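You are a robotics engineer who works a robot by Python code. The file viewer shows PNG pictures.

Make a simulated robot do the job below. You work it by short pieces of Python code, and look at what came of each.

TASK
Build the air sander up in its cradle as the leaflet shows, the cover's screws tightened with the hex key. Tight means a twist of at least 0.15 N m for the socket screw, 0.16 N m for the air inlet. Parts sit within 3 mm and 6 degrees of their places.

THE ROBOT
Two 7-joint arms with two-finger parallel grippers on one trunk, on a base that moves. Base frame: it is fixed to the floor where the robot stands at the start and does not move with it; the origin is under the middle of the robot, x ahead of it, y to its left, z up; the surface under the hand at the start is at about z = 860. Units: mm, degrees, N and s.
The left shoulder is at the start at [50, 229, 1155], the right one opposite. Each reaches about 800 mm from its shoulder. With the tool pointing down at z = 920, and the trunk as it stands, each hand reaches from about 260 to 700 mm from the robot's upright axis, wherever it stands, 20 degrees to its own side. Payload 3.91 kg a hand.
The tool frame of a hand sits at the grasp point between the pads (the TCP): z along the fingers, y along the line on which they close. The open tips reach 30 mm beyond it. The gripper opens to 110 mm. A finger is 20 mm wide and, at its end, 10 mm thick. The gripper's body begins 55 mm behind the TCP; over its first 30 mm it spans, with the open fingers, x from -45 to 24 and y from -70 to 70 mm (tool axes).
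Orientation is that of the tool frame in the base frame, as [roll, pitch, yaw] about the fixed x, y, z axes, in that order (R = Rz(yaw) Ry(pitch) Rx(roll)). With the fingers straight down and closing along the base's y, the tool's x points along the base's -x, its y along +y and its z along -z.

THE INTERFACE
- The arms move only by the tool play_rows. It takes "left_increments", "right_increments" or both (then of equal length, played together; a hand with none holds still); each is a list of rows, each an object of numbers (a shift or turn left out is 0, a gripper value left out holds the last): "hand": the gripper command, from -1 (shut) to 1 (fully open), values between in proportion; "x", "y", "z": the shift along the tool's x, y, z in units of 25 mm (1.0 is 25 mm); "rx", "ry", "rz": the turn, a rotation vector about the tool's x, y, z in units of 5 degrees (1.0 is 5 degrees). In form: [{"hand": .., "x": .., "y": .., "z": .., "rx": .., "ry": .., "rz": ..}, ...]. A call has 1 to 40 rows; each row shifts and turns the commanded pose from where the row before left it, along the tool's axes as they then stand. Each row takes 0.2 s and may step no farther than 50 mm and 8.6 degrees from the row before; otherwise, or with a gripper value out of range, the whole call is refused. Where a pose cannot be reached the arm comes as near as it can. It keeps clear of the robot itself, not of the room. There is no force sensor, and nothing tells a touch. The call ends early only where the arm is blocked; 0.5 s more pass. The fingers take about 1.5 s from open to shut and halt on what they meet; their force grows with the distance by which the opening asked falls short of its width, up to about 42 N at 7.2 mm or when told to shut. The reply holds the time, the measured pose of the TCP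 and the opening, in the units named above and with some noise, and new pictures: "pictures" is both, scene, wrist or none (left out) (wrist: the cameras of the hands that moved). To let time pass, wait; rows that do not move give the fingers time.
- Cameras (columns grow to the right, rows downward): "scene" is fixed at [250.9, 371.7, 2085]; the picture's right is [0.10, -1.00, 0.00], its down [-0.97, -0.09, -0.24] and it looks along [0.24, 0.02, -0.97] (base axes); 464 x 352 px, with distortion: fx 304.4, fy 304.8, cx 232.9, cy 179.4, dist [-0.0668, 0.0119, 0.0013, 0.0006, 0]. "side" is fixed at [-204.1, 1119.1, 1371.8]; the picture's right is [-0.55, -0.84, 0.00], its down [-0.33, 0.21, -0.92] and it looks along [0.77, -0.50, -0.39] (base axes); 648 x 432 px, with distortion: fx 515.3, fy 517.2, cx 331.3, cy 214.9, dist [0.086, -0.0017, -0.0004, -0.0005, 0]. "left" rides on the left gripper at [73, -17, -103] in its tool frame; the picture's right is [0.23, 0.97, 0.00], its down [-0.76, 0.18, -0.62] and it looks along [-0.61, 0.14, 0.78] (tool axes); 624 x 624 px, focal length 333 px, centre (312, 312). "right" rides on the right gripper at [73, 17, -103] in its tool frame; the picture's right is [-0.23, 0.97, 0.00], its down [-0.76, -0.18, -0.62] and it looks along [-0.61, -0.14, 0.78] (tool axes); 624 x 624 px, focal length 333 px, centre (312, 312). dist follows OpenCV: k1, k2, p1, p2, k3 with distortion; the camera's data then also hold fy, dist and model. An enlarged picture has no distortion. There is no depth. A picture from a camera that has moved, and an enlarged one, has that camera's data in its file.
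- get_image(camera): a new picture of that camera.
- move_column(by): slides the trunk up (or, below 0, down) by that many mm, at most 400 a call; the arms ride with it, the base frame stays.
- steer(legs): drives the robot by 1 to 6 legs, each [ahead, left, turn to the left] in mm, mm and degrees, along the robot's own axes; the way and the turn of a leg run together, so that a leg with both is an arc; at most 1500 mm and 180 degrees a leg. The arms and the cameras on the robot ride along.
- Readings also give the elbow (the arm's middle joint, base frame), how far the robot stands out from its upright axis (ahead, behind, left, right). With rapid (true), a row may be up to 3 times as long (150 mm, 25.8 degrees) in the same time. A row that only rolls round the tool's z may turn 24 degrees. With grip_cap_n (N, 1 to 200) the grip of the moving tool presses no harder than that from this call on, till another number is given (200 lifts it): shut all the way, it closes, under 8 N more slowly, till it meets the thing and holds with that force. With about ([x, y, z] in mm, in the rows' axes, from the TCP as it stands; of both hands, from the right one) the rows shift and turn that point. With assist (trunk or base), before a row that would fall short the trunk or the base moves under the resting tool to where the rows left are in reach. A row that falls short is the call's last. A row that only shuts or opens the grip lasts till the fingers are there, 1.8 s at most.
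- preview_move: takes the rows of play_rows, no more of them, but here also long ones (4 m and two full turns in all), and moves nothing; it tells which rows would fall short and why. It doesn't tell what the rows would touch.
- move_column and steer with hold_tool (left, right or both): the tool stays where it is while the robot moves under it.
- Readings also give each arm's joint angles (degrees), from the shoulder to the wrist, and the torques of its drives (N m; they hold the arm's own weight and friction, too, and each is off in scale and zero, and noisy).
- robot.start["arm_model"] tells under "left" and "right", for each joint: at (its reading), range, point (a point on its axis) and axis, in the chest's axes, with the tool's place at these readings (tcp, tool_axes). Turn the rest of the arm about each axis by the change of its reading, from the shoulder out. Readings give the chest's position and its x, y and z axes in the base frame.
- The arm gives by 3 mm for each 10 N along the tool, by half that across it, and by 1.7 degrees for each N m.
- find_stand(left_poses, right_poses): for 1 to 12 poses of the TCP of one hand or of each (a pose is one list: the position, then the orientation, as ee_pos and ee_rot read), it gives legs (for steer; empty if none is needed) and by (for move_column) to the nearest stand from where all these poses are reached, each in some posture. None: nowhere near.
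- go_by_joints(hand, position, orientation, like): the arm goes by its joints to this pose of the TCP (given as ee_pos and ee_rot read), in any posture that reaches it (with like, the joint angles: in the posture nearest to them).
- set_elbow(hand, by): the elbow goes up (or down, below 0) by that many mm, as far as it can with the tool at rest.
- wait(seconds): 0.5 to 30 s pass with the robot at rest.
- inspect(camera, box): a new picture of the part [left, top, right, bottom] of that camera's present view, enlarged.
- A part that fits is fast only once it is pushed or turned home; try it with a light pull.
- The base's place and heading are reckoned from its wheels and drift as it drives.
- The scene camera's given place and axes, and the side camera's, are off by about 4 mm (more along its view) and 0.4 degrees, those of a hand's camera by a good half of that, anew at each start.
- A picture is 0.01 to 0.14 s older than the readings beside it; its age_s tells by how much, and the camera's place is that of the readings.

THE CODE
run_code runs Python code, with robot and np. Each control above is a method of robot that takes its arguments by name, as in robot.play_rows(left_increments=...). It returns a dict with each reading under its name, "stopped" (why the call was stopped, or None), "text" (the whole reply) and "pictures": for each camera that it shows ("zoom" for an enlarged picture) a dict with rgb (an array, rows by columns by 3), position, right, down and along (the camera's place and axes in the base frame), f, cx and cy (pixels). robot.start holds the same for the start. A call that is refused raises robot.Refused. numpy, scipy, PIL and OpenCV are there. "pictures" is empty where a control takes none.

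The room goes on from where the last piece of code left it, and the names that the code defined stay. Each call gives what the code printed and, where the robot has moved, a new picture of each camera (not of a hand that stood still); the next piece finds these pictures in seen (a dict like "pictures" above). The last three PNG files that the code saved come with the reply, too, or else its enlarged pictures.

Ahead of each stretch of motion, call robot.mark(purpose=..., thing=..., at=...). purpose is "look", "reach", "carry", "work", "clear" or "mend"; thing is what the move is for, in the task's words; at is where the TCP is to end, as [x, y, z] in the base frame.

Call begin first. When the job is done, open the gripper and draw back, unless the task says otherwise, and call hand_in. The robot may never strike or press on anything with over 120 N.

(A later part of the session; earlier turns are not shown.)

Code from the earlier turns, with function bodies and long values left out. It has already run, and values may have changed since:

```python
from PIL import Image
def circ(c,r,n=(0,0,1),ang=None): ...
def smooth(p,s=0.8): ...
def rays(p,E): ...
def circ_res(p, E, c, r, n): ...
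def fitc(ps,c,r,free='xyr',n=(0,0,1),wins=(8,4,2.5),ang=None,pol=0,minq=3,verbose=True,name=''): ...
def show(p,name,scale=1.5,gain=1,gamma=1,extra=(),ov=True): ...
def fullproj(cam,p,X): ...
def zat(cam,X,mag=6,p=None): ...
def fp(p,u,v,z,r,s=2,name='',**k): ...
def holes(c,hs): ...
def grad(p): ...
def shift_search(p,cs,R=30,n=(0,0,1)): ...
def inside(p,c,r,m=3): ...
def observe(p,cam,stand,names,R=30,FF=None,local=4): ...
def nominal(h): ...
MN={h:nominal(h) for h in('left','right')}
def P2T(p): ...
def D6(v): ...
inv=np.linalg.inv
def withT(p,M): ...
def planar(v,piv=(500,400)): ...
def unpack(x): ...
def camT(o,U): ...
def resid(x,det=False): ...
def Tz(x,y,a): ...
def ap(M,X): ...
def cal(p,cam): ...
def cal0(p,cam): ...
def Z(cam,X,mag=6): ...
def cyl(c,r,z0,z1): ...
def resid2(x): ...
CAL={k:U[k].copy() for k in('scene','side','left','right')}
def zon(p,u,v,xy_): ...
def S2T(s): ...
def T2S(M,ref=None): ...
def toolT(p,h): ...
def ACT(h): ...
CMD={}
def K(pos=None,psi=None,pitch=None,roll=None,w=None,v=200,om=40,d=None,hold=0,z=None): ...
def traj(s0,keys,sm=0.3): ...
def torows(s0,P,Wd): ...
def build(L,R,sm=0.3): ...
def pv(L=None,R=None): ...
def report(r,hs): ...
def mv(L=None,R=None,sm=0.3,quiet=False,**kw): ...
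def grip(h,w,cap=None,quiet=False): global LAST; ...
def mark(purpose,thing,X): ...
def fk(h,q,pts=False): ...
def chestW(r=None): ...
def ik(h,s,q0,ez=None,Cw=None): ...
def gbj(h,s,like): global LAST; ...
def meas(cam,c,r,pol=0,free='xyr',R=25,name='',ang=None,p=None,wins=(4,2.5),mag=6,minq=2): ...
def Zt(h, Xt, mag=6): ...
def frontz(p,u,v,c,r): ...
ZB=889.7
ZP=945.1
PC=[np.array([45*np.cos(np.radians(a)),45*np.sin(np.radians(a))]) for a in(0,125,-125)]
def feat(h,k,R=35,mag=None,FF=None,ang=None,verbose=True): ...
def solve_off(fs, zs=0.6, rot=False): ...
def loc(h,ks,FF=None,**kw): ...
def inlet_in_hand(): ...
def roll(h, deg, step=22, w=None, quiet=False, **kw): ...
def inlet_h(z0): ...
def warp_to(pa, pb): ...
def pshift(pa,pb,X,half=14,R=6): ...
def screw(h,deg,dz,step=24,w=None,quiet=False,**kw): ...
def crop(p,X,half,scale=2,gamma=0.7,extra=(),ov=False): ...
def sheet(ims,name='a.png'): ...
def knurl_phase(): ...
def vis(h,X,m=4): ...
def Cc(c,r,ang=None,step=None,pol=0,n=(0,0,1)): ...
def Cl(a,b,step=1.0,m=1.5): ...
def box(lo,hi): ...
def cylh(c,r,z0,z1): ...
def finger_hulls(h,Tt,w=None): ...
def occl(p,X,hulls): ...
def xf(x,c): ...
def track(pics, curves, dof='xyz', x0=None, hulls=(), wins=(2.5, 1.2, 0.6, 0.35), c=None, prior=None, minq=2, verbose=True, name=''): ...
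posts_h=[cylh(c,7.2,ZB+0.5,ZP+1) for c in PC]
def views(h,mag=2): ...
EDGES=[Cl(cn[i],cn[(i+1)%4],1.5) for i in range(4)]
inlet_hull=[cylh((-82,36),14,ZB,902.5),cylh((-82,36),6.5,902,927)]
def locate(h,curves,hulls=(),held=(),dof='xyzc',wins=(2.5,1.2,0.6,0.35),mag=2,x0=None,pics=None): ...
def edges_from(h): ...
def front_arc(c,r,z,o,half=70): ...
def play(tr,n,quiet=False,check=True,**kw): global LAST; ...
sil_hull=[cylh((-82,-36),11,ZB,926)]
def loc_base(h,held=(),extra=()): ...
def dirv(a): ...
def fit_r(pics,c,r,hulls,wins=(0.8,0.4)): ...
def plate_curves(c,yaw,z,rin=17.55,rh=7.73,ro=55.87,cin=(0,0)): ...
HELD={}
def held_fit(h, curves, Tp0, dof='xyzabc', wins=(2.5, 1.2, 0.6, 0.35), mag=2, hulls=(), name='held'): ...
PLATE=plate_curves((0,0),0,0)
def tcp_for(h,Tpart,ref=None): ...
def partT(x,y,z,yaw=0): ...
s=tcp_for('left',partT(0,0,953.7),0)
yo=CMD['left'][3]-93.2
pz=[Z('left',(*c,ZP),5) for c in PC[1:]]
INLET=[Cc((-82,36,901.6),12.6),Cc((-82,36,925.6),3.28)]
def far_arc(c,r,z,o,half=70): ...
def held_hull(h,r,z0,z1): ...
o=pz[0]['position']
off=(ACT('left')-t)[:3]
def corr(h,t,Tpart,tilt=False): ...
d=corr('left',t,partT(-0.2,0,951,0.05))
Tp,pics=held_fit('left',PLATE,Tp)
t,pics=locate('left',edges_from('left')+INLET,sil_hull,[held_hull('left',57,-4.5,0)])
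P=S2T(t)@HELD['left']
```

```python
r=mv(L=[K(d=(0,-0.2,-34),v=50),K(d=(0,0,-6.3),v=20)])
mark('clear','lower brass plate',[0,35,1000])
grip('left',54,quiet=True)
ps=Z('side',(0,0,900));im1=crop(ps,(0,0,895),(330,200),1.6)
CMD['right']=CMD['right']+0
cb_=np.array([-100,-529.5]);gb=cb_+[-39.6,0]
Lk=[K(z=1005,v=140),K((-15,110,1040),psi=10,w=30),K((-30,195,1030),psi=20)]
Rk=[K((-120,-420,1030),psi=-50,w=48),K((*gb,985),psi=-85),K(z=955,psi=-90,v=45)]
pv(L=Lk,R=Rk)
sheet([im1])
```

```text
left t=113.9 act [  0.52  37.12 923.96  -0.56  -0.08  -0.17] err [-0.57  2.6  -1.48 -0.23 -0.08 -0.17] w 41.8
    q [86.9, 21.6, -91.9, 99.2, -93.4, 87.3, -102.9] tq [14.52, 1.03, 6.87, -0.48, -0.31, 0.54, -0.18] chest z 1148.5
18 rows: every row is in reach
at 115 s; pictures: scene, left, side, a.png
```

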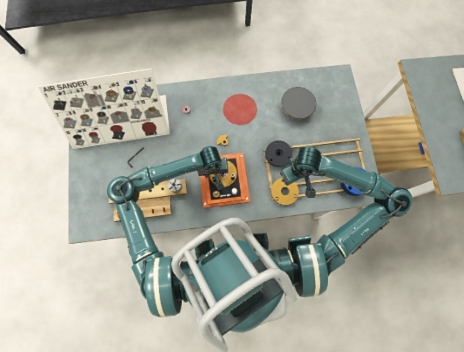

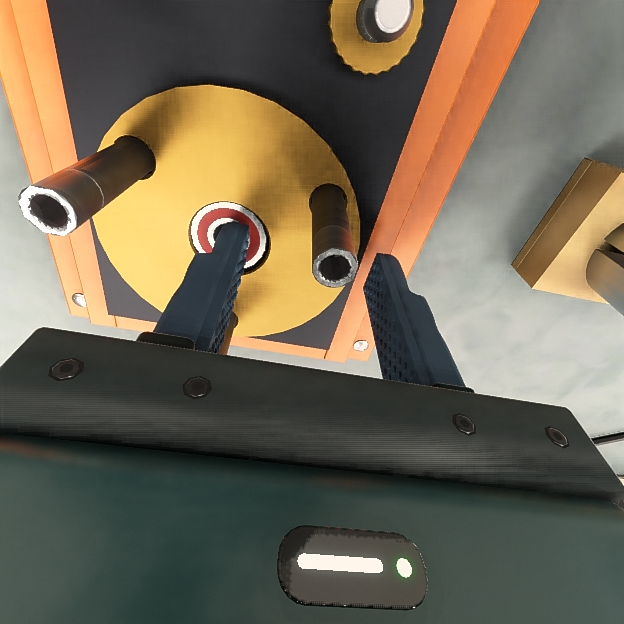

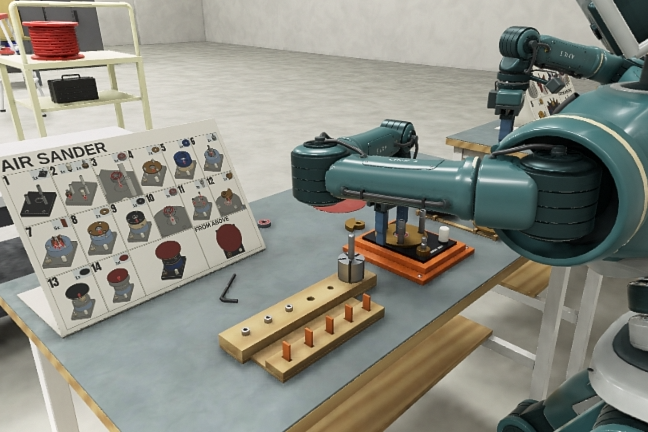

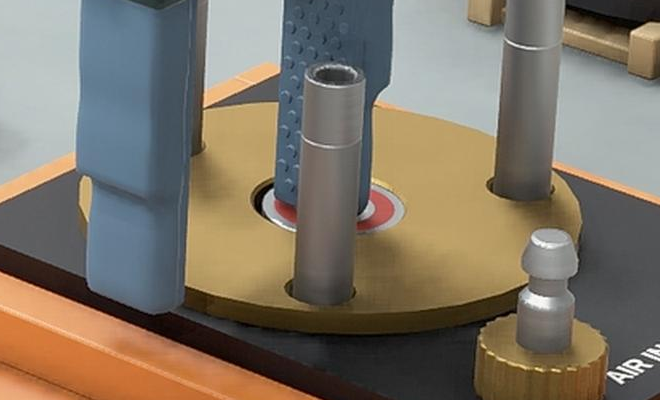

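```python
mark('reach','blue cylinder',[*gb,904])
r=mv(L=Lk,R=Rk)
def blue_curves(c,yaw,z): return plate_curves(c,yaw,z,rin=30,cin=4*dirv(yaw))
t,pics=locate('right',blue_curves(cb_,0,909.8),wins=(4,2,1,.5,.35))
a=ACT('right');off=(a-t)[:3];zz=909.8+off[2];cc=cb_+off[:2];fh=finger_hulls('right',S2T(a))
co,ro=fit_r(pics,(*cc,zz),55.9,fh);ci,ri=fit_r(pics,(cc[0]+4,cc[1],zz),30,fh);print(co,ro,ci-co,ri)
for an in(0,125,-125):
    ch,rh=fit_r(pics,(*(cc+45*dirv(an)),zz),7.7,fh);d=(ch-co)[:2];print(np.linalg.norm(d),np.degrees(np.arctan2(d[1],d[0])),rh)
pc=Z('scene',(0,0,894));ps=Z('side',(0,0,900))
for p in(pc,ps):
    track([p],[Cc((0,0,893.0),13.45)],'xy',wins=(2,1,.6),name='seal',hulls=posts_h);track([p],plate_curves((0,0),0,893.9)[:2],'xy',wins=(2,1,.6),name='plate',hulls=posts_h)
sheet([crop(pc,(0,0,894),200,3),crop(ps,(0,0,894),200,3)])
```

```text
left t=118.6 act [ -30.62  196.41 1029.87   19.78   -0.1    -0.18] err [-0.62  1.41 -0.13 -0.22 -0.1  -0.18] w 30.5
    q [95.7, 51.3, -83.2, 116.3, -81.8, 98.3, -94.6] tq [10.52, -0.79, 6.12, -0.72, 0.06, -0.01, -0.08] chest z 1151.5
right t=118.6 act [-137.81 -526.32  955.57  -90.07    0.05   -0.09] err [ 1.79  3.18  0.57 -0.07  0.05 -0.09] w 48.3
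    q [91.8, 105.3, -92.2, 110.4, -90.7, 89.7, -84.7] tq [2.66, -0.26, 6.92, 0.07, -0.03, -0.02, 0.07] chest z 1151.5
 track  [ 0.78 -0.44  0.1  -0.04] n 779 in 0.62 | per curve 0:-0.03(372) 1:-0.01(71) 2:+0.16(136) 3:+0.03(88) 4:+0.03(112)
 TRUE right [-138.59 -525.88  955.47  -90.03    0.05   -0.09] true-cmd [ 1.01  3.62  0.47 -0.03  0.05 -0.09]
[ -99.205 -529.874  909.899] 55.81521263597267 [ 4.283 -0.082  0.   ] 30.28214914000464
45.04815709119486 -0.3645780409420711 7.860802560378047
44.97121520329492 125.40430701914342 7.911538466780003
45.15816461421935 -125.04267168514276 7.807198714815274
 track seal [-0.74 -0.45] n 122 in 0.50 | per curve 0:-0.12(122)
 track plate [0.32 0.28] n 353 in 0.54 | per curve 0:+0.02(230) 1:-0.26(123)
 track seal [ 0.04 -1.61] n 76 in 1.00 | per curve 0:-0.04(76)
 track plate [ 0.99 -0.85] n 279 in 0.81 | per curve 0:+0.04(178) 1:+0.01(101)
at 119 s; pictures: scene, right, left, side, a.png
```

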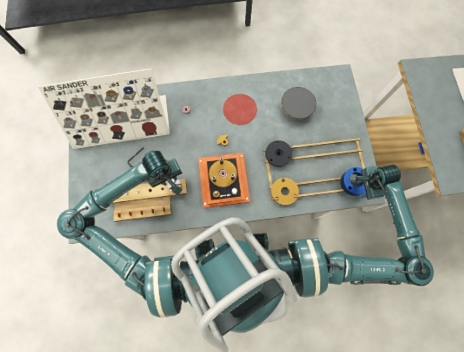

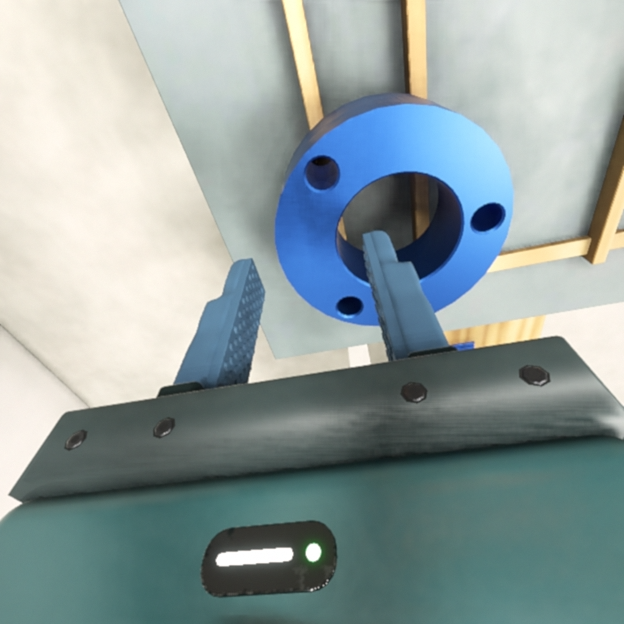

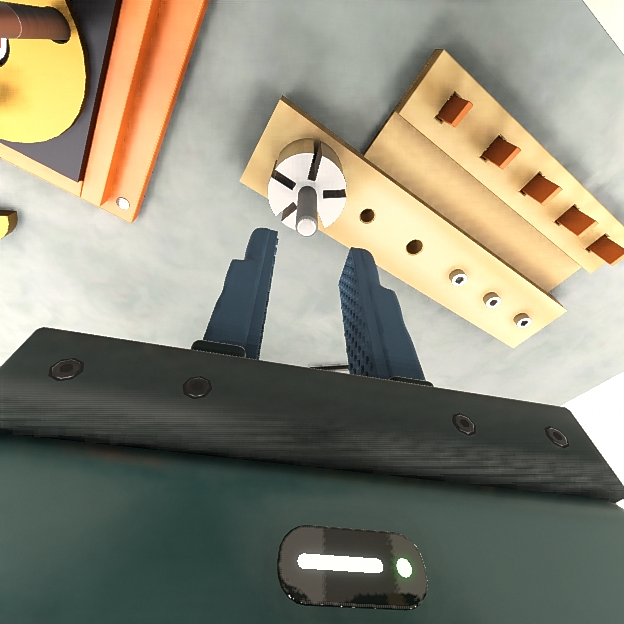

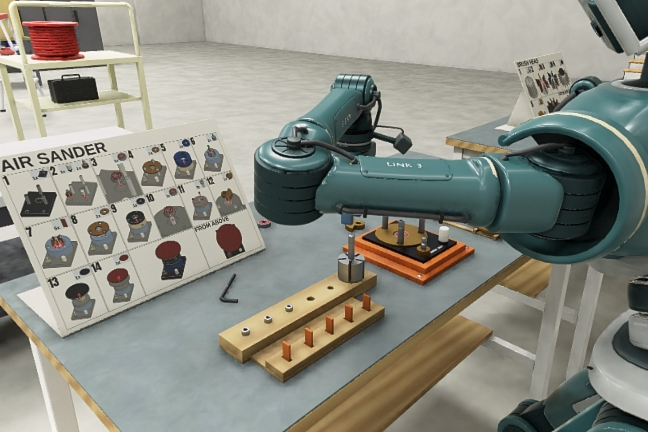

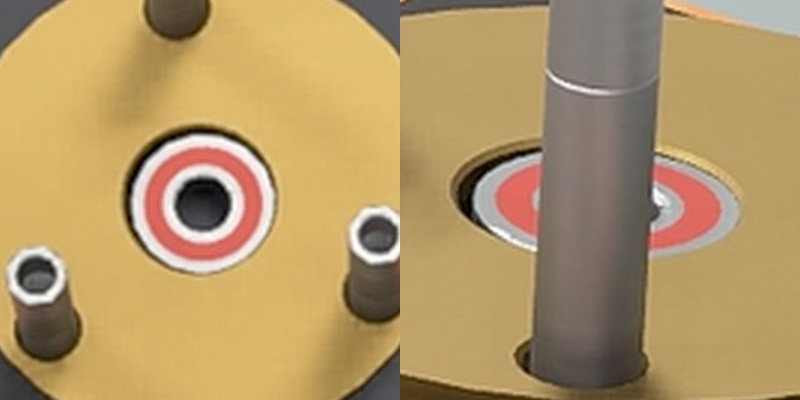

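```python
def blue_curves(c,yaw,z): return plate_curves(c,yaw,z,rin=30.25,rh=7.8,ro=55.85,cin=4.25*dirv(yaw))
BLUE=blue_curves((0,0),0,0)
r=mv(R=[K(d=(-1.0,-3.0,-12),v=40),K(z=904.5,v=60)])
t,pics=locate('right',blue_curves(cb_,0,909.8),wins=(3,1.5,.7,.35))
sheet([Image.new('RGB',(8,8))])
```

```text
right t=120.5 act [-136.98 -534.55  905.38  -90.14    0.03   -0.06] err [ 3.62 -2.05  0.88 -0.14  0.03 -0.06] w 48.3
    q [87.3, 104.3, -98.1, 108.0, -92.7, 79.7, -85.8] tq [2.79, 0.28, 7.22, 0.57, -0.01, 0.08, 0.07] chest z 1151.5
 track  [ 1.5  -1.64  1.14 -0.09] n 723 in 0.70 | per curve 0:-0.06(204) 1:+0.02(242) 2:+0.07(141) 3:+0.10(136)
 TRUE right [-138.48 -532.91  904.24  -90.06    0.03   -0.06] true-cmd [ 2.12 -0.41 -0.26 -0.06  0.03 -0.06]
at 120 s; pictures: scene, right, side, a.png
```

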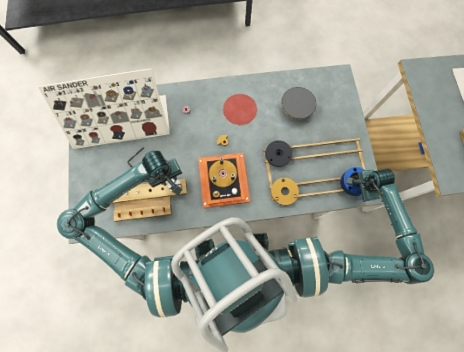

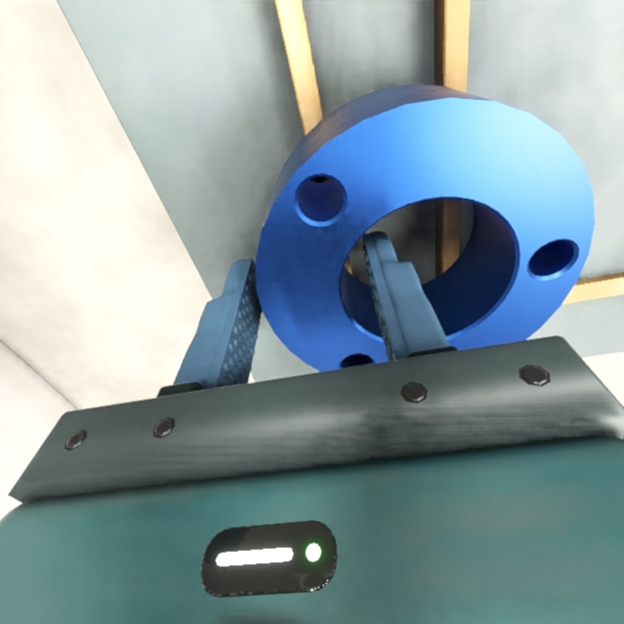

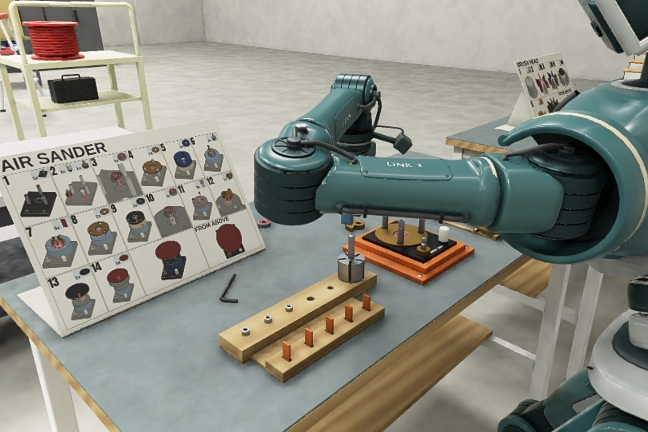

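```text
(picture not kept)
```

```python
mv(R=[K(d=(-1.1,3.4,0),hold=0.4),K(w=0,hold=0.8)],sm=0.01,grip_cap_n=200)
mark('carry','blue cylinder',[-39.6,0,985])
r=mv(R=[K(d=(0,0,25),v=60)])
Tp0=inv(S2T([*gb,904.3,-90,0,0]))@partT(*cb_,909.8)
Tp,pics=held_fit('right',BLUE,Tp0);print(tcp_for('right',partT(0,0,990)))
sheet([Image.new('RGB',(8,8))])
```

```text
right t=122.3 act [-138.21 -529.39  904.5   -90.32   -0.13    0.23] err [ 3.49 -0.29 -0.   -0.32 -0.13  0.23] w 31.5
    q [87.1, 104.6, -97.9, 109.4, -93.1, 79.4, -84.5] tq [3.18, -0.87, 6.78, 0.82, 0.5, -0.14, -0.14] chest z 1151.5
right t=123.4 act [-138.81 -528.64  930.38  -90.01   -0.03   -0.46] err [ 2.89  0.46  0.88 -0.01 -0.03 -0.46] w 31.5
    q [88.9, 105.1, -94.1, 109.9, -91.5, 85.6, -85.0] tq [4.51, 0.28, 9.5, -0.18, -0.08, -0.18, 0.03] chest z 1149.8
 track held [ 0.44 -0.43 -0.8   0.14 -0.03  2.31] n 661 in 0.67 | per curve 0:-0.05(231) 1:+0.04(190) 2:+0.04(140) 3:+0.05(100)
  part in tool [-0.43 40.04 -4.7 ] tilt [-0.14 -0.03]
[-39.995   2.039 985.32  -92.312  -0.136  -0.025]
at 123 s; pictures: scene, right, side, a.png
```

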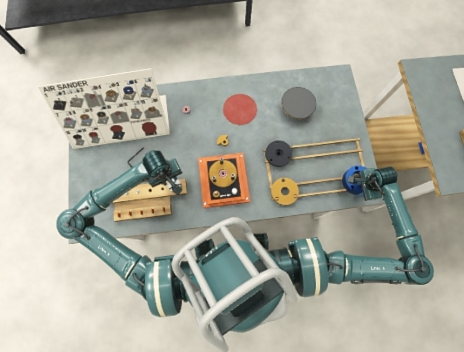

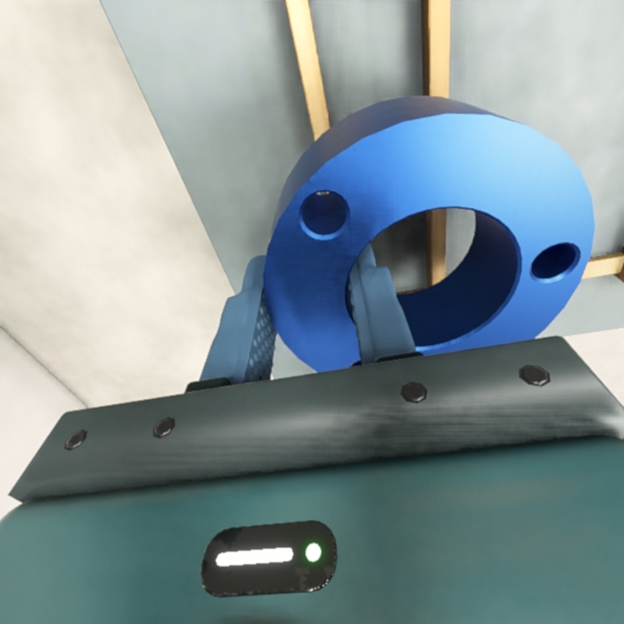

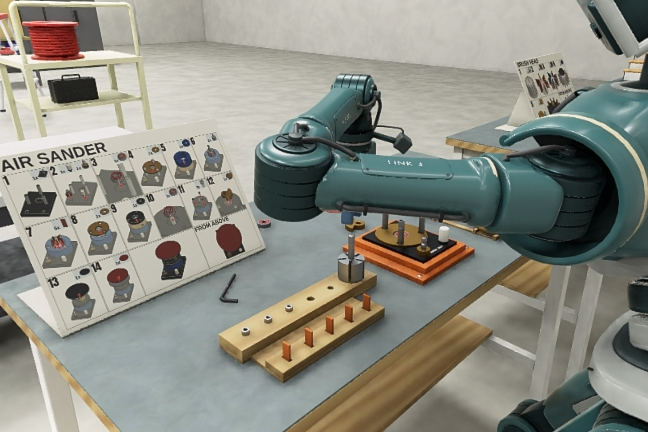

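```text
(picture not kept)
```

```python
def rotor_curves(c,yaw,z):
    cs=[];c=np.array(c[:2],float)
    for k in range(5):
        a=yaw+54+72*k;e=dirv(a);n=dirv(a+90)
        cs.append(Cc((*c,z),24.58,ang=a+np.arange(9,64,2.5)))
        for s in(-1,1): cs.append(Cl((*(c+9.5*e+s*2.6*n),z),(*(c+24.4*e+s*2.6*n),z),0.8,1.0))
    return cs
def shaft_hull(c,z): return [cylh(c,6.5,z,z+47.5)]
t,pics=locate('left',rotor_curves((-30,195),0,921.4),shaft_hull((-30,195),921.4),mag=3)
sb=tcp_for('right',partT(0,0,990));sb[5]+=0.4
mark('carry','blue cylinder',sb)
r=mv(L=[K((-30.2,194.8,1005),v=60),K(z=965,v=50)],R=[K(z=1000,v=120),K((-80,-300,1012),v=190),K((-55,-160,1012),psi=sb[3],pitch=sb[4],roll=sb[5],v=150)])
t,pics=locate('left',rotor_curves((-30,195),0,921.4),shaft_hull((-30,195),921.4),mag=3)
sheet([crop(pics[1],(-30,195,921),250,1,ov=True)])
```

```text
track  [0.62 0.47 0.19 0.02] n 258 in 0.99 | per curve 0:-0.06(26) 2:-0.05(13) 3:+0.04(22) 4:+0.00(17) 5:+0.02(17) 6:-0.00(22) 7:-0.00(17) 8:+0.06(17) 9:+0.02(26) 10:-0.03(17) 11:-0.02(17) 12:-0.03(9) 13:+0.01(23) 14:-0.01(15)
 TRUE left [ -30.03  196.34 1029.86   19.86   -0.07   -0.12] true-cmd [-0.03  1.34 -0.14 -0.14 -0.07 -0.12]
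left t=127.1 act [-29.02 194.86 965.    19.73  -0.03  -0.14] err [ 1.18  0.06  0.   -0.27 -0.03 -0.14] w 30.5
    q [89.9, 51.9, -89.1, 117.7, -89.8, 90.6, -94.6] tq [10.55, 0.09, 5.81, -0.38, 0.01, -0.1, -0.07] chest z 1153.8
right t=127.1 act [ -53.15 -159.25 1012.69  -92.55   -0.08    0.38] err [ 1.85  0.75  0.69 -0.24  0.05  0.  ] w 31.5
    q [94.5, 46.7, -84.8, 121.4, -83.4, 95.7, -12.2] tq [12.72, -0.51, 8.55, -0.65, -0.56, -0.14, -0.02] chest z 1153.8
 track  [ 0.58 -1.14 -0.48 -0.13] n 191 in 0.97 | per curve 0:-0.11(2) 2:-0.05(6) 3:+0.00(26) 4:+0.02(10) 5:-0.00(17) 6:+0.01(26) 7:+0.01(21) 8:+0.01(20) 9:-0.01(1) 10:-0.03(17) 11:-0.08(9) 12:-0.06(10) 13:+0.04(9) 14:+0.01(17)
 TRUE left [-29.6  196.   965.48  19.86  -0.03  -0.14] true-cmd [ 0.6   1.2   0.48 -0.14 -0.03 -0.14]
at 127 s; pictures: scene, right, left, side, a.png
```

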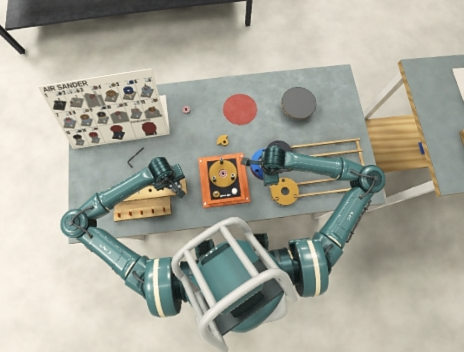

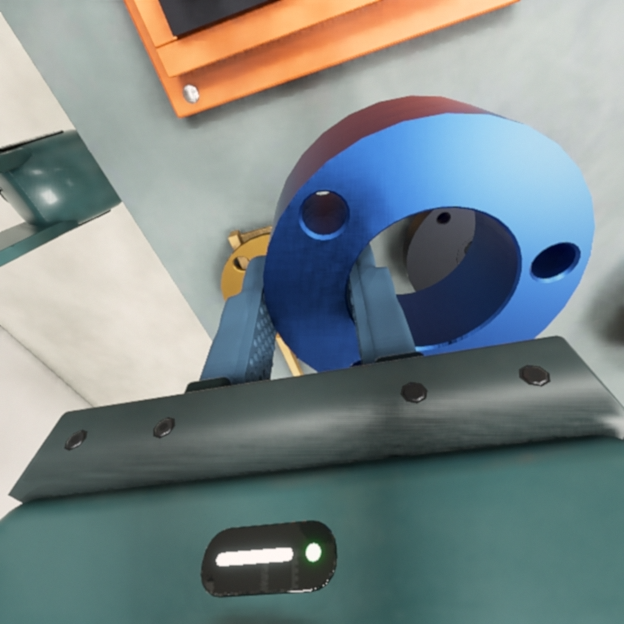

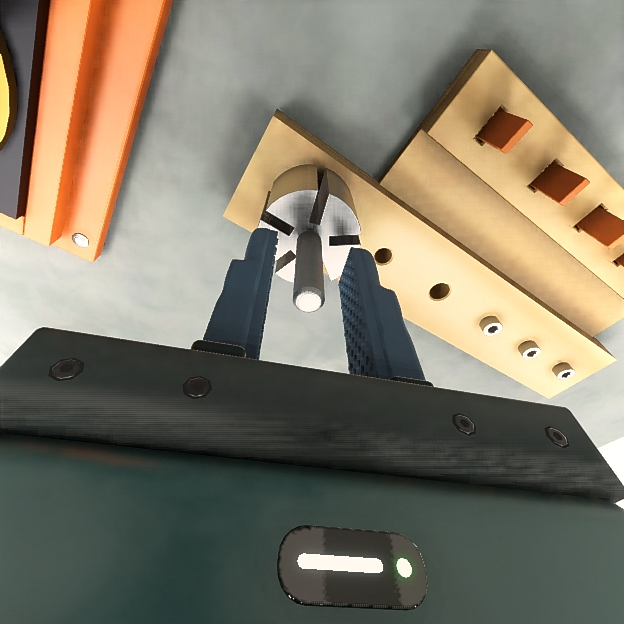

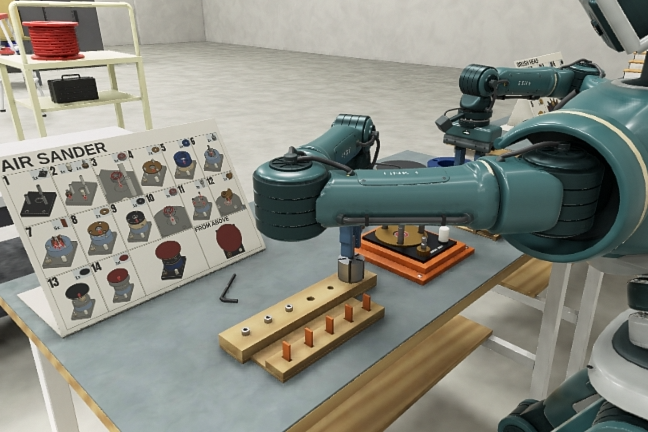

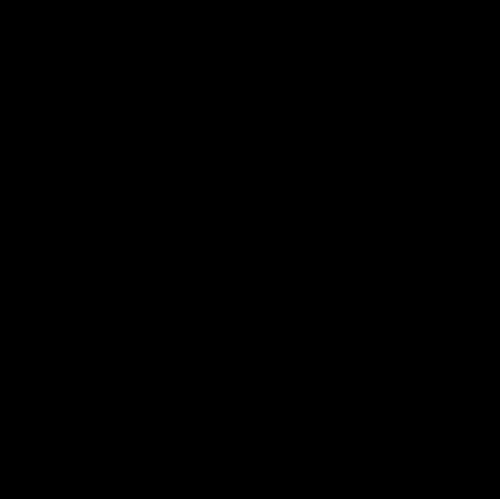

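```python
mv(L=[K(d=(-0.4,-1.0,0),hold=0.2),K(w=0,hold=0.8)],sm=0.01,grip_cap_n=200,quiet=True)
r=mv(L=[K(d=(0,0,20),v=50),K((-30,255,1065),v=140)],R=[K(hold=0.5),K((sb[0],sb[1]-8,sb[2]+18),v=130),K((sb[0],sb[1],sb[2]+8),v=30),K(z=sb[2],v=20)])
Tp,pics=held_fit('right',BLUE,HELD['right'])
ps=Z('side',(0,0,940));sheet([crop(ps,(0,0,950),(400,280),1.6)])
```

```text
left t=132.0 act [ -29.45  256.76 1063.6    19.79    0.06   -0.06] err [ 0.55  1.76 -1.4  -0.21  0.06 -0.06] w 11.6
    q [99.0, 59.9, -81.0, 114.5, -78.7, 103.3, -104.1] tq [11.96, -1.17, 7.4, -1.6, 0.09, 0.03, -0.03] chest z 1153.7
right t=132.0 act [-37.12   3.76 984.75 -92.42  -0.21   0.41] err [ 2.88  1.72 -0.57 -0.11 -0.07  0.04] w 31.5
    q [91.9, 15.9, -87.6, 103.1, -88.0, 92.7, -0.2] tq [14.09, 0.63, 9.1, 0.1, -0.39, -0.05, -0.03] chest z 1153.7
 track held [-0.05  0.11  0.17  0.05  0.21  0.01] n 716 in 0.74 | per curve 0:-0.05(219) 1:+0.03(225) 2:+0.06(142) 3:+0.09(130)
  part in tool [-0.33 39.99 -4.87] tilt [-0.17  0.18]
at 132 s; pictures: scene, right, left, side, a.png
```

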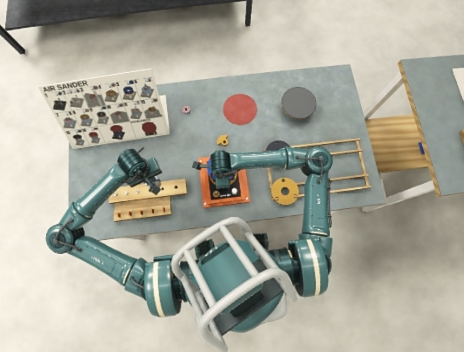

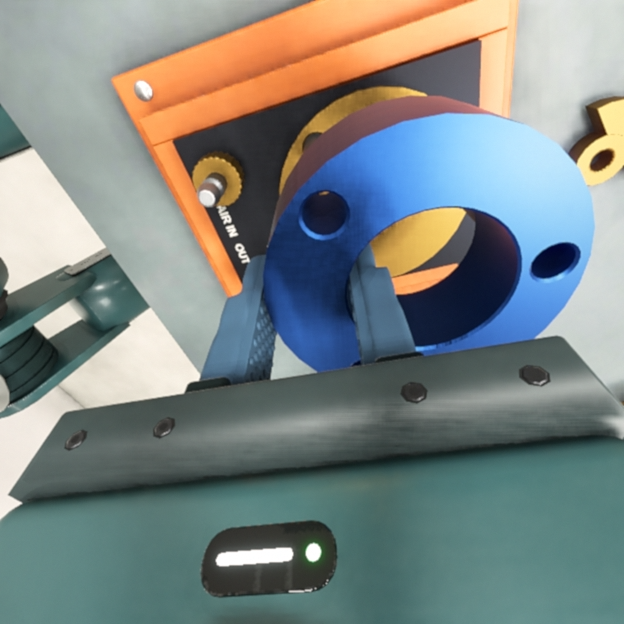

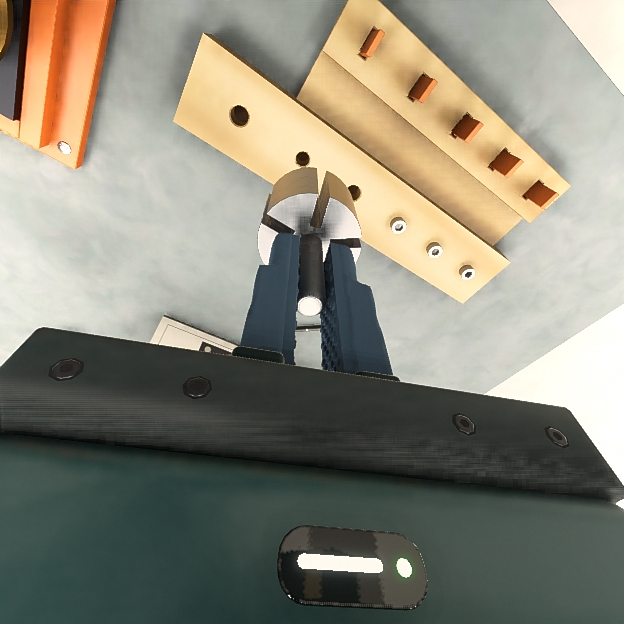

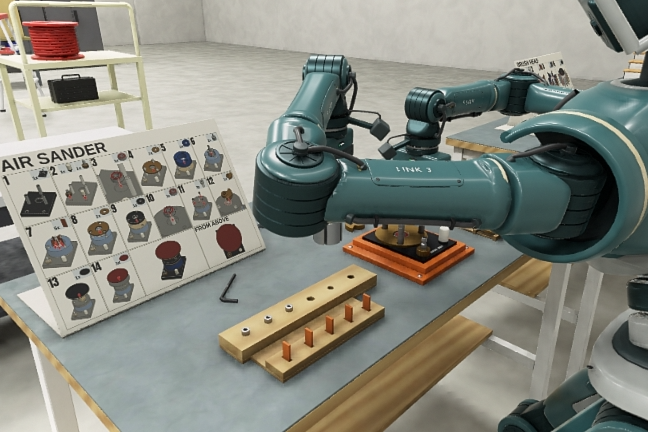

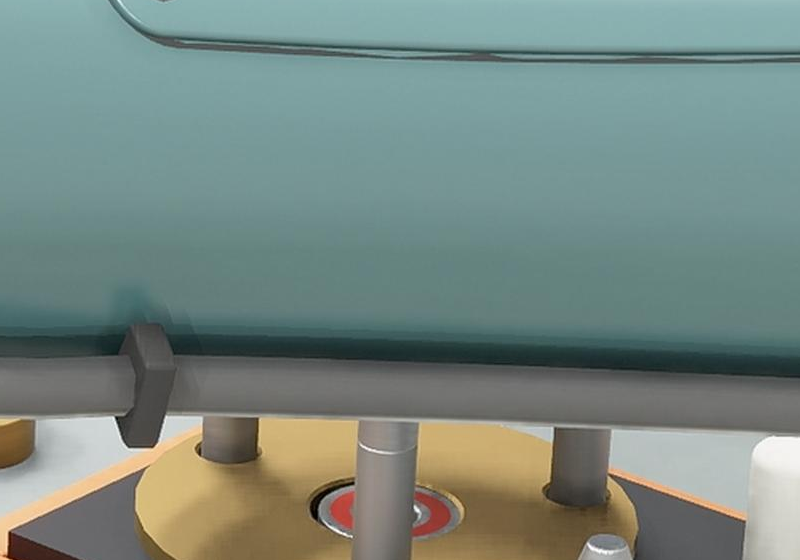

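```python
def ring_hulls(h,ro,ri,z0,z1,cin=(0,0),n=12):
    H=[]
    for k in range(n):
        a=np.array([k,k+.5,k+1])*360/n
        H.append(ap(HELD[h],np.concatenate([circ((0,0,z),ro,ang=a) for z in(z0,z1)]+[circ((*cin,z),ri,ang=a) for z in(z0,z1)])))
    return H
Hh=ring_hulls('right',57.5,28,-40.5,0.3,(4.2,0))
t,pics=locate('right',edges_from('right')+INLET,sil_hull+[cylh((0,0),57,890.5,894)],Hh,wins=(3,1.5,.7,.35))
P=S2T(t)@HELD['right'];print('cyl',P[:3,3],np.degrees(np.arctan2(P[1,0],P[0,0])),'tilt',np.degrees(P[:2,2]),'bottom',ap(P,(0,0,-40)))
t2,_=locate('right',edges_from('right')+INLET,sil_hull+[cylh((0,0),57,890.5,894)],Hh,wins=(3,1.5,.7,.35),dof='xyzabc',pics=pics)
P=S2T(t2)@HELD['right'];print('cyl',P[:3,3],np.degrees(np.arctan2(P[1,0],P[0,0])),'tilt',np.degrees(P[:2,2]),'bottom',ap(P,(0,0,-40)))
show(pics[0],'_a.jpg',1);show(pics[1],'_b.jpg',1);sheet([Image.open('_a.jpg'),Image.open('_b.jpg')])
```

```text
track  [ 1.32  0.93 -0.47 -0.26] n 346 in 0.54 | per curve 0:+0.01(44) 1:-0.03(16) 2:-0.12(113) 3:+0.03(135) 4:+0.13(38)
 TRUE right [-38.44   2.82 985.22 -92.16  -0.21   0.41] true-cmd [ 1.56  0.78 -0.1   0.15 -0.07  0.04]
cyl [  1.473   1.001 990.378] 0.16489948308354796 tilt [-0.227  0.045] bottom [  1.631   0.97  950.379]
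 track  [ 3.69  2.42  0.49 -0.85  0.86  0.33] n 365 in 0.59 | per curve 0:+0.02(48) 1:-0.04(15) 2:-0.00(108) 3:+0.07(155) 4:+0.02(39)
 TRUE right [-40.82   1.37 984.16 -92.75   0.68   1.23] true-cmd [-0.82 -0.67 -1.16 -0.43  0.81  0.86]
cyl [ -1.008  -0.939 989.883] -0.4369796688091246 tilt [-1.085 -0.799] bottom [ -0.25   -0.382 949.895]
at 132 s; pictures: a.png
```

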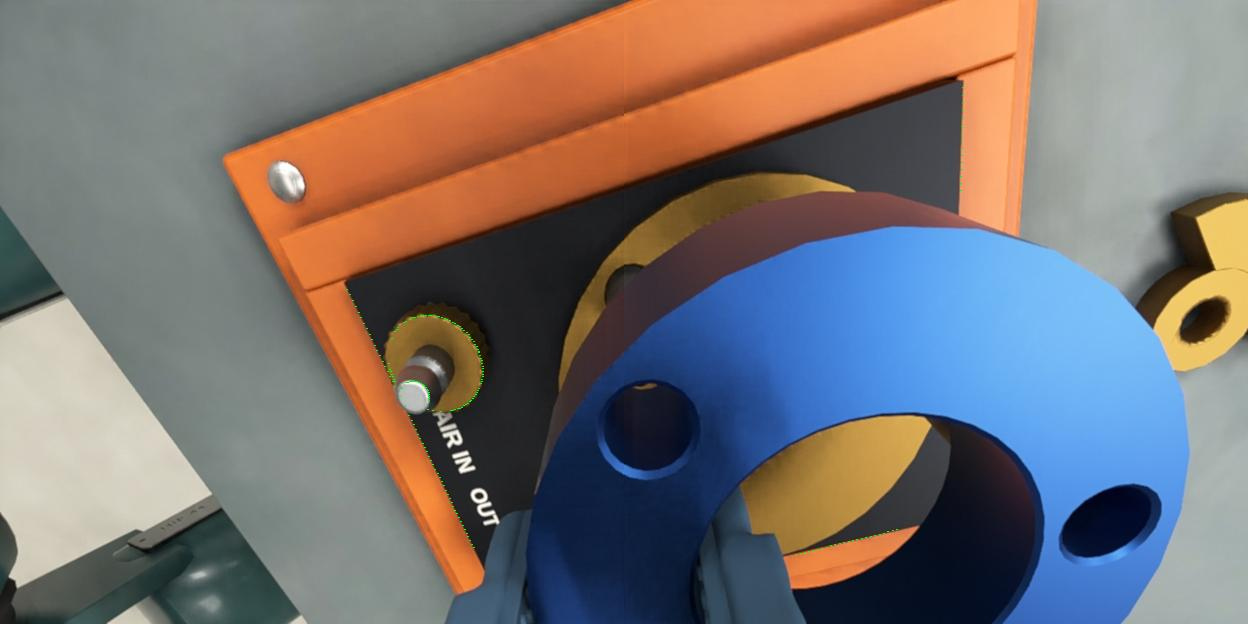

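```python
pics=views('right',3)
t,pics=locate('right',edges_from('right'),sil_hull+inlet_hull+[cylh((0,0),57,890.5,894)],Hh,wins=(3,1.5,.7,.35),pics=pics)
P=S2T(t)@HELD['right'];print('cyl',P[:3,3],np.degrees(np.arctan2(P[1,0],P[0,0])),'bottom',ap(P,(0,0,-40)))
def truepics(h,pics,t): 
    M=S2T(t)@MN[h]@D6(CAL[h]);return [withT(p,M) for p in pics]
tp=truepics('right',pics,t);HW=[ap(S2T(t),k) for k in Hh]+finger_hulls('right',S2T(t))
track(tp,[INLET[0]],'xy',hulls=HW+inlet_hull[1:],wins=(2,1,.5),name='knurl');track(tp,[INLET[1]],'xy',hulls=HW,wins=(2,1,.5),name='inlet top')
track(tp,[Cc((0,0,893.9),55.87)],'xy',hulls=HW,wins=(2,1,.5),name='lower plate')
pc=Z('scene',(-80,0,894));ps=Z('side',(-50,0,900))
xb=track([pc],[EDGES[3],Cl((-99,59.9,ZB),(-40,59.9,ZB)),Cl((-99,-59.9,ZB),(-40,-59.9,ZB))],'xyc',wins=(1.5,.8),name='scene base',c=(0,0,ZB))
track([pc],[INLET[0]],'xy',x0=xb,c=(0,0,ZB),wins=(1.5,.8),name='scene inlet')
sheet([crop(pc,(-60,0,900),250,2)])
```

```text
track  [ 1.48  0.66 -0.41 -0.04] n 79 in 1.00 | per curve 0:-0.01(22) 1:-0.01(16) 2:-0.00(41)
 TRUE right [-38.59   3.09 985.15 -92.37  -0.21   0.41] true-cmd [ 1.4   1.05 -0.17 -0.06 -0.07  0.04]
cyl [  1.31    1.123 990.31 ] -0.05175680895294459 bottom [  1.469   1.091 950.311]
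 track knurl [ 0.37 -0.2 ] n 79 in 0.52 | per curve 0:+0.05(79)
 track inlet top [ 0.07 -1.  ] n 39 in 0.44 | per curve 0:+0.04(39)
 track lower plate [ 0.21 -0.23] n 99 in 0.46 | per curve 0:+0.13(99)
 track scene base [3.88 0.91 0.12] n 56 in 0.91 | per curve 1:+0.01(56)
 track scene inlet [2.82 0.99] n 37 in 0.19 | per curve 0:-0.21(37)
at 132 s; pictures: a.png
```

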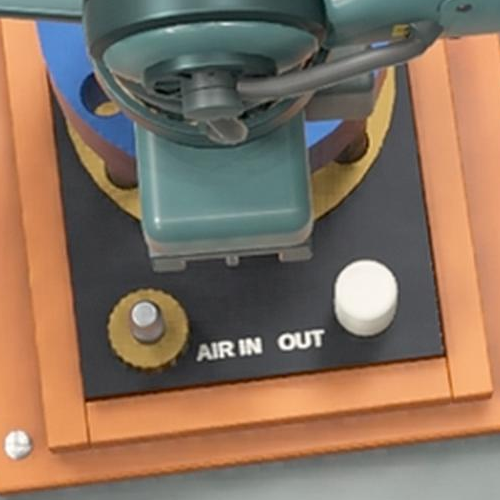

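```python
r=mv(R=[K(d=(-1.3,-1.1,-2.5,0.05),v=10,hold=0.4),K(d=(0,0,-12),v=15)])
Tp,pics=held_fit('right',BLUE,HELD['right'])
t,pics=locate('right',edges_from('right'),sil_hull+inlet_hull+[cylh((0,0),57,890.5,894)],Hh,wins=(3,1.5,.7,.35),mag=3)
P=S2T(t)@HELD['right'];print('cyl',P[:3,3],np.degrees(np.arctan2(P[1,0],P[0,0])),'bottom',ap(P,(0,0,-40)))
sheet([Image.new('RGB',(8,8))])
```

```text
right t=133.8 act [-39.01   0.65 981.02 -92.27  -0.25   1.06] err [ 2.29 -0.29 10.2  -0.01 -0.11  0.69] w 31.5
    q [91.4, 16.0, -88.1, 103.6, -89.1, 92.2, 0.0] tq [7.12, -1.04, 2.04, -0.3, -0.5, -0.84, 0.09] chest z 1152.9
 track held [-0.06  0.09  0.29  0.08  0.28 -0.06] n 687 in 0.75 | per curve 0:-0.05(220) 1:+0.01(198) 2:+0.08(141) 3:+0.07(128)
  part in tool [-0.24 39.92 -5.15] tilt [-0.24  0.47]
 track  [ 0.83 -1.63  0.77 -0.03] n 79 in 1.00 | per curve 0:-0.00(22) 1:+0.00(16) 2:-0.00(41)
 TRUE right [-39.84   2.27 980.26 -92.24  -0.25   1.06] true-cmd [ 1.46  1.34  9.44  0.02 -0.11  0.69]
cyl [ -0.058   0.501 986.151] 0.021276479474399174 bottom [  0.359   0.475 946.153]
at 134 s; pictures: scene, right, side, a.png
```

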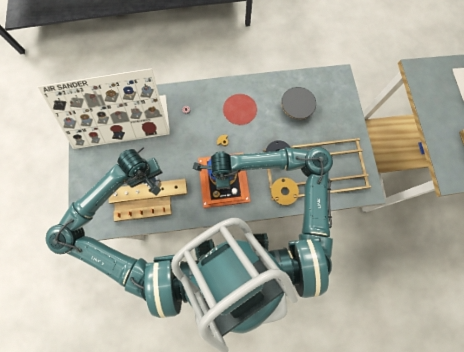

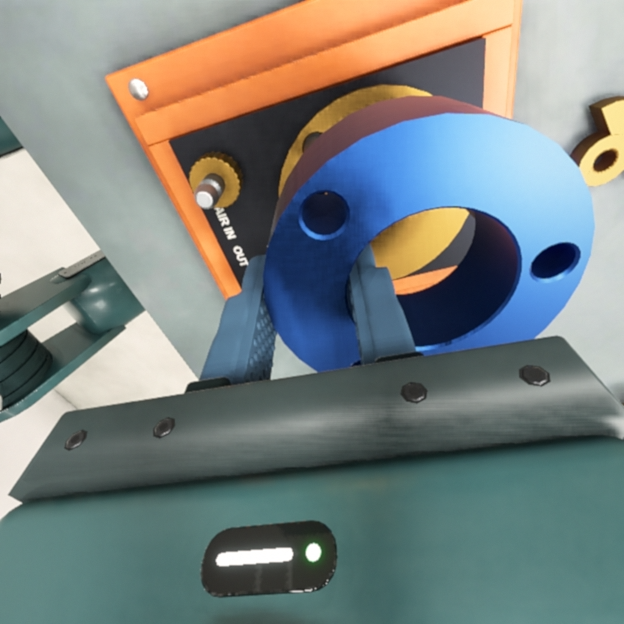

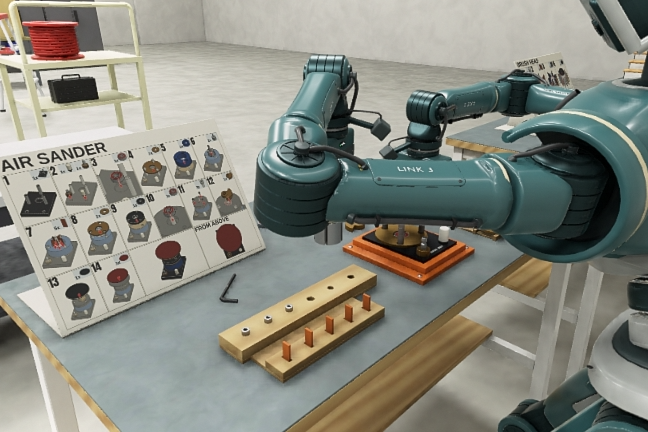

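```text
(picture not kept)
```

```python
pc=Z('scene',(-10,0,930));o=pc['position']
# base from its edges seen from inside or straight above, and the post feet
xb=track([pc],[Cl((-98,59.9,ZB),(0,59.9,ZB)),Cl((-98,-59.9,ZB),(-10,-59.9,ZB)),Cl((-99.9,-55,ZB),(-99.9,55,ZB))],'xyc',wins=(1.5,.9),name='scene base',c=(0,0,ZB))
xc=track([pc],[Cc((0,0,986.1),55.85,ang=np.arange(62,135,1.)),Cc((*PC[1],986.1),7.8)],'xy',wins=(2,1),name='scene cyl',c=(0,0,986))
pz=Z('right',(-60,40,900),4);pz2=Z('right',(*PC[1],986),6)
sheet([crop(pc,(-20,10,930),300,3,ov=True),crop(pz,(-60,40,900),300,1),crop(pz2,(*PC[1],986),(200,300),1,gamma=.5)])
```

```text
track scene base [-3.87 -0.72  0.  ] n 85 in 0.99 | per curve 1:-0.00(85)
 track scene cyl [0.2 1.3] n 107 in 0.52 | per curve 0:+0.05(56) 1:-0.05(51)
at 134 s; pictures: a.png
```

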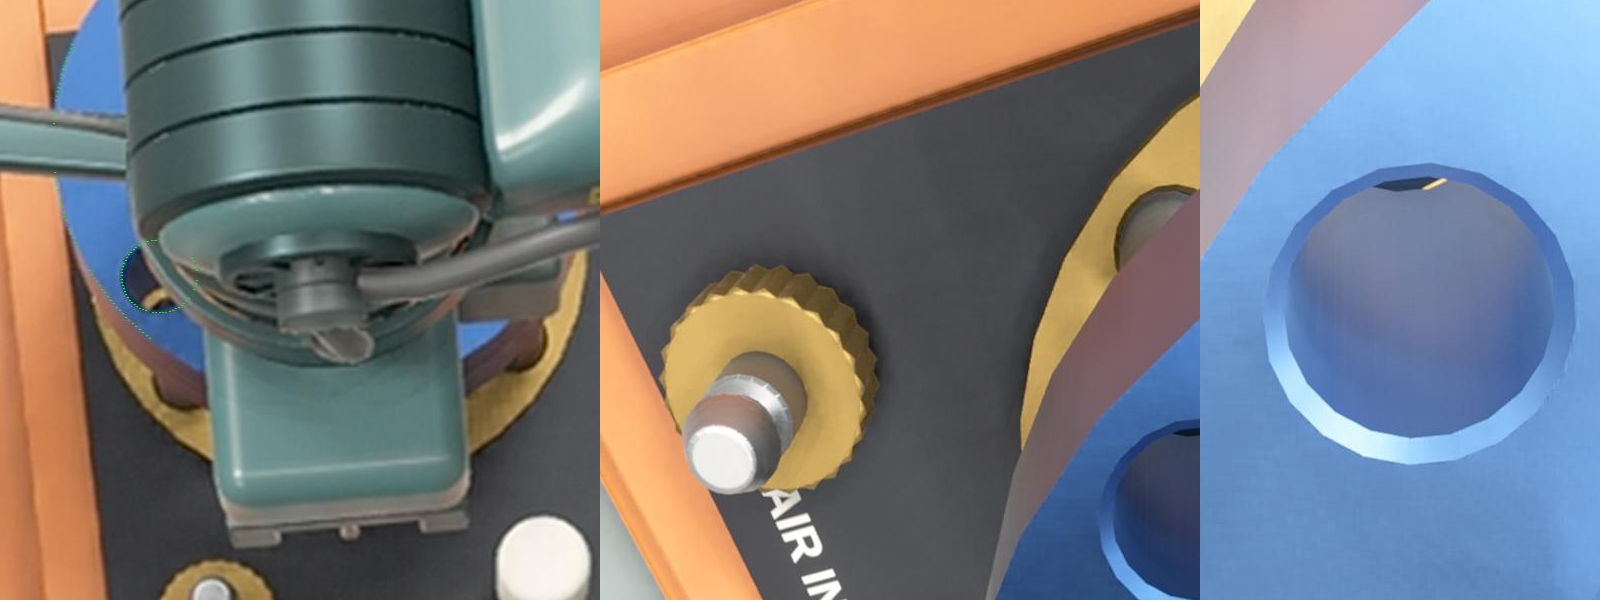

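```python
M=S2T(t)@MN['right']@D6(CAL['right'])
def zt(h,X,t,mag=6):
    M=S2T(t)@MN[h]@D6(CAL[h]);p0=withT(dict(f=333.1,cx=312.,cy=312.),M);return withT(zat(h,np.array(X,float),mag,p0),M)
pq=zt('right',(-35,48,892),t);o=pq['position']
ex=[circ((*PC[1],893.9),6.3),circ((0,0,893.9),55.87,ang=np.arange(90,180,.7)),np.array([[-70,59.9,ZB],[0,59.9,ZB]]),circ((*PC[1],893.9),7.73)]
show(pq,'a.png',1.6,gamma=0.5,extra=ex)
```

```text
at 134 s; pictures: a.png
```

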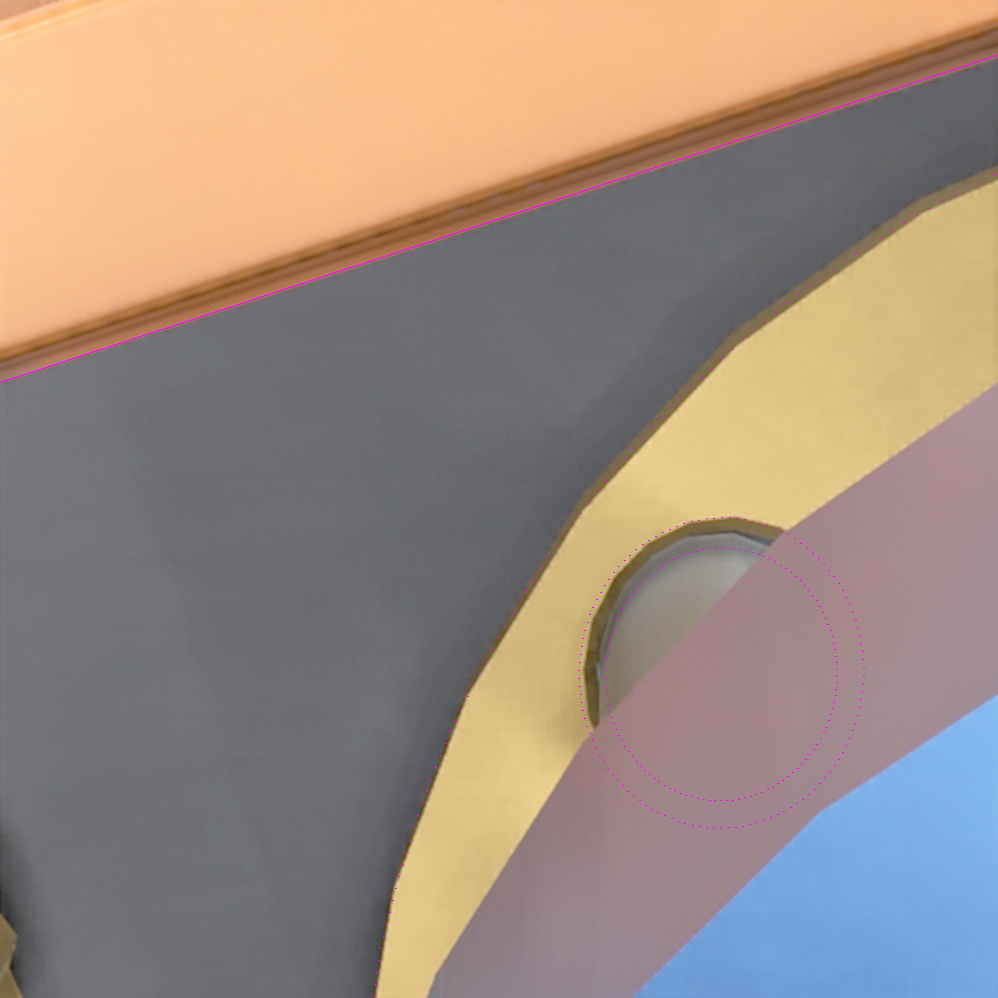

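```python
mark('mend','blue cylinder',[-40,1.5,975])
r=mv(R=[K(z=979.6,v=30),K(d=(-0.8,-1.1,-0.6),hold=0.6),K(d=(0,0,-3),v=10)],sm=0.2)
def blue_state():
    global t,P,pics
    held_fit('right',BLUE,HELD['right'])
    t,pics=locate('right',EDGES,sil_hull+inlet_hull+[cylh((0,0),57,890.5,894)],Hh,wins=(2.5,.6,.3),mag=3) if False else locate('right',edges_from('right'),sil_hull+inlet_hull+[cylh((0,0),57,890.5,894)],Hh,wins=(3,1.5,.7,.35),mag=3)
    P=S2T(t)@HELD['right'];print('cyl',P[:3,3],np.degrees(np.arctan2(P[1,0],P[0,0])),'tilt',np.degrees(P[:2,2]),'bottom',ap(P,(0,0,-40)))
blue_state()
pz2=Z('right',(*PC[1],984),6);sheet([crop(pz2,(*PC[1],984),200,1,gamma=.5)])
```

```text
right t=135.6 act [-40.05   1.28 975.34 -92.45  -0.18   0.33] err [ 2.05  1.44 -0.66 -0.18 -0.05 -0.04] w 31.5
    q [90.9, 16.4, -88.3, 103.9, -89.1, 91.8, 0.1] tq [14.08, -0.96, 9.13, -0.6, -0.45, -0.1, 0.0] chest z 1152.7
 track held [ 0.09 -0.11 -0.4  -0.04 -0.4   0.09] n 662 in 0.71 | per curve 0:-0.04(230) 1:+0.02(172) 2:+0.05(141) 3:+0.10(119)
  part in tool [-0.35 40.01 -4.75] tilt [-0.21  0.06]
 track  [ 0.31  0.26  0.22 -0.04] n 77 in 1.00 | per curve 0:-0.00(19) 1:-0.00(18) 2:-0.00(40)
 TRUE right [-40.36   1.02 975.11 -92.4   -0.18   0.33] true-cmd [ 1.74  1.18 -0.89 -0.14 -0.05 -0.04]
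cyl [ -0.421  -0.987 980.098] -0.049949750010123285 tilt [-0.273 -0.017] bottom [ -0.23   -0.975 940.098]
at 136 s; pictures: scene, right, side, a.png
```

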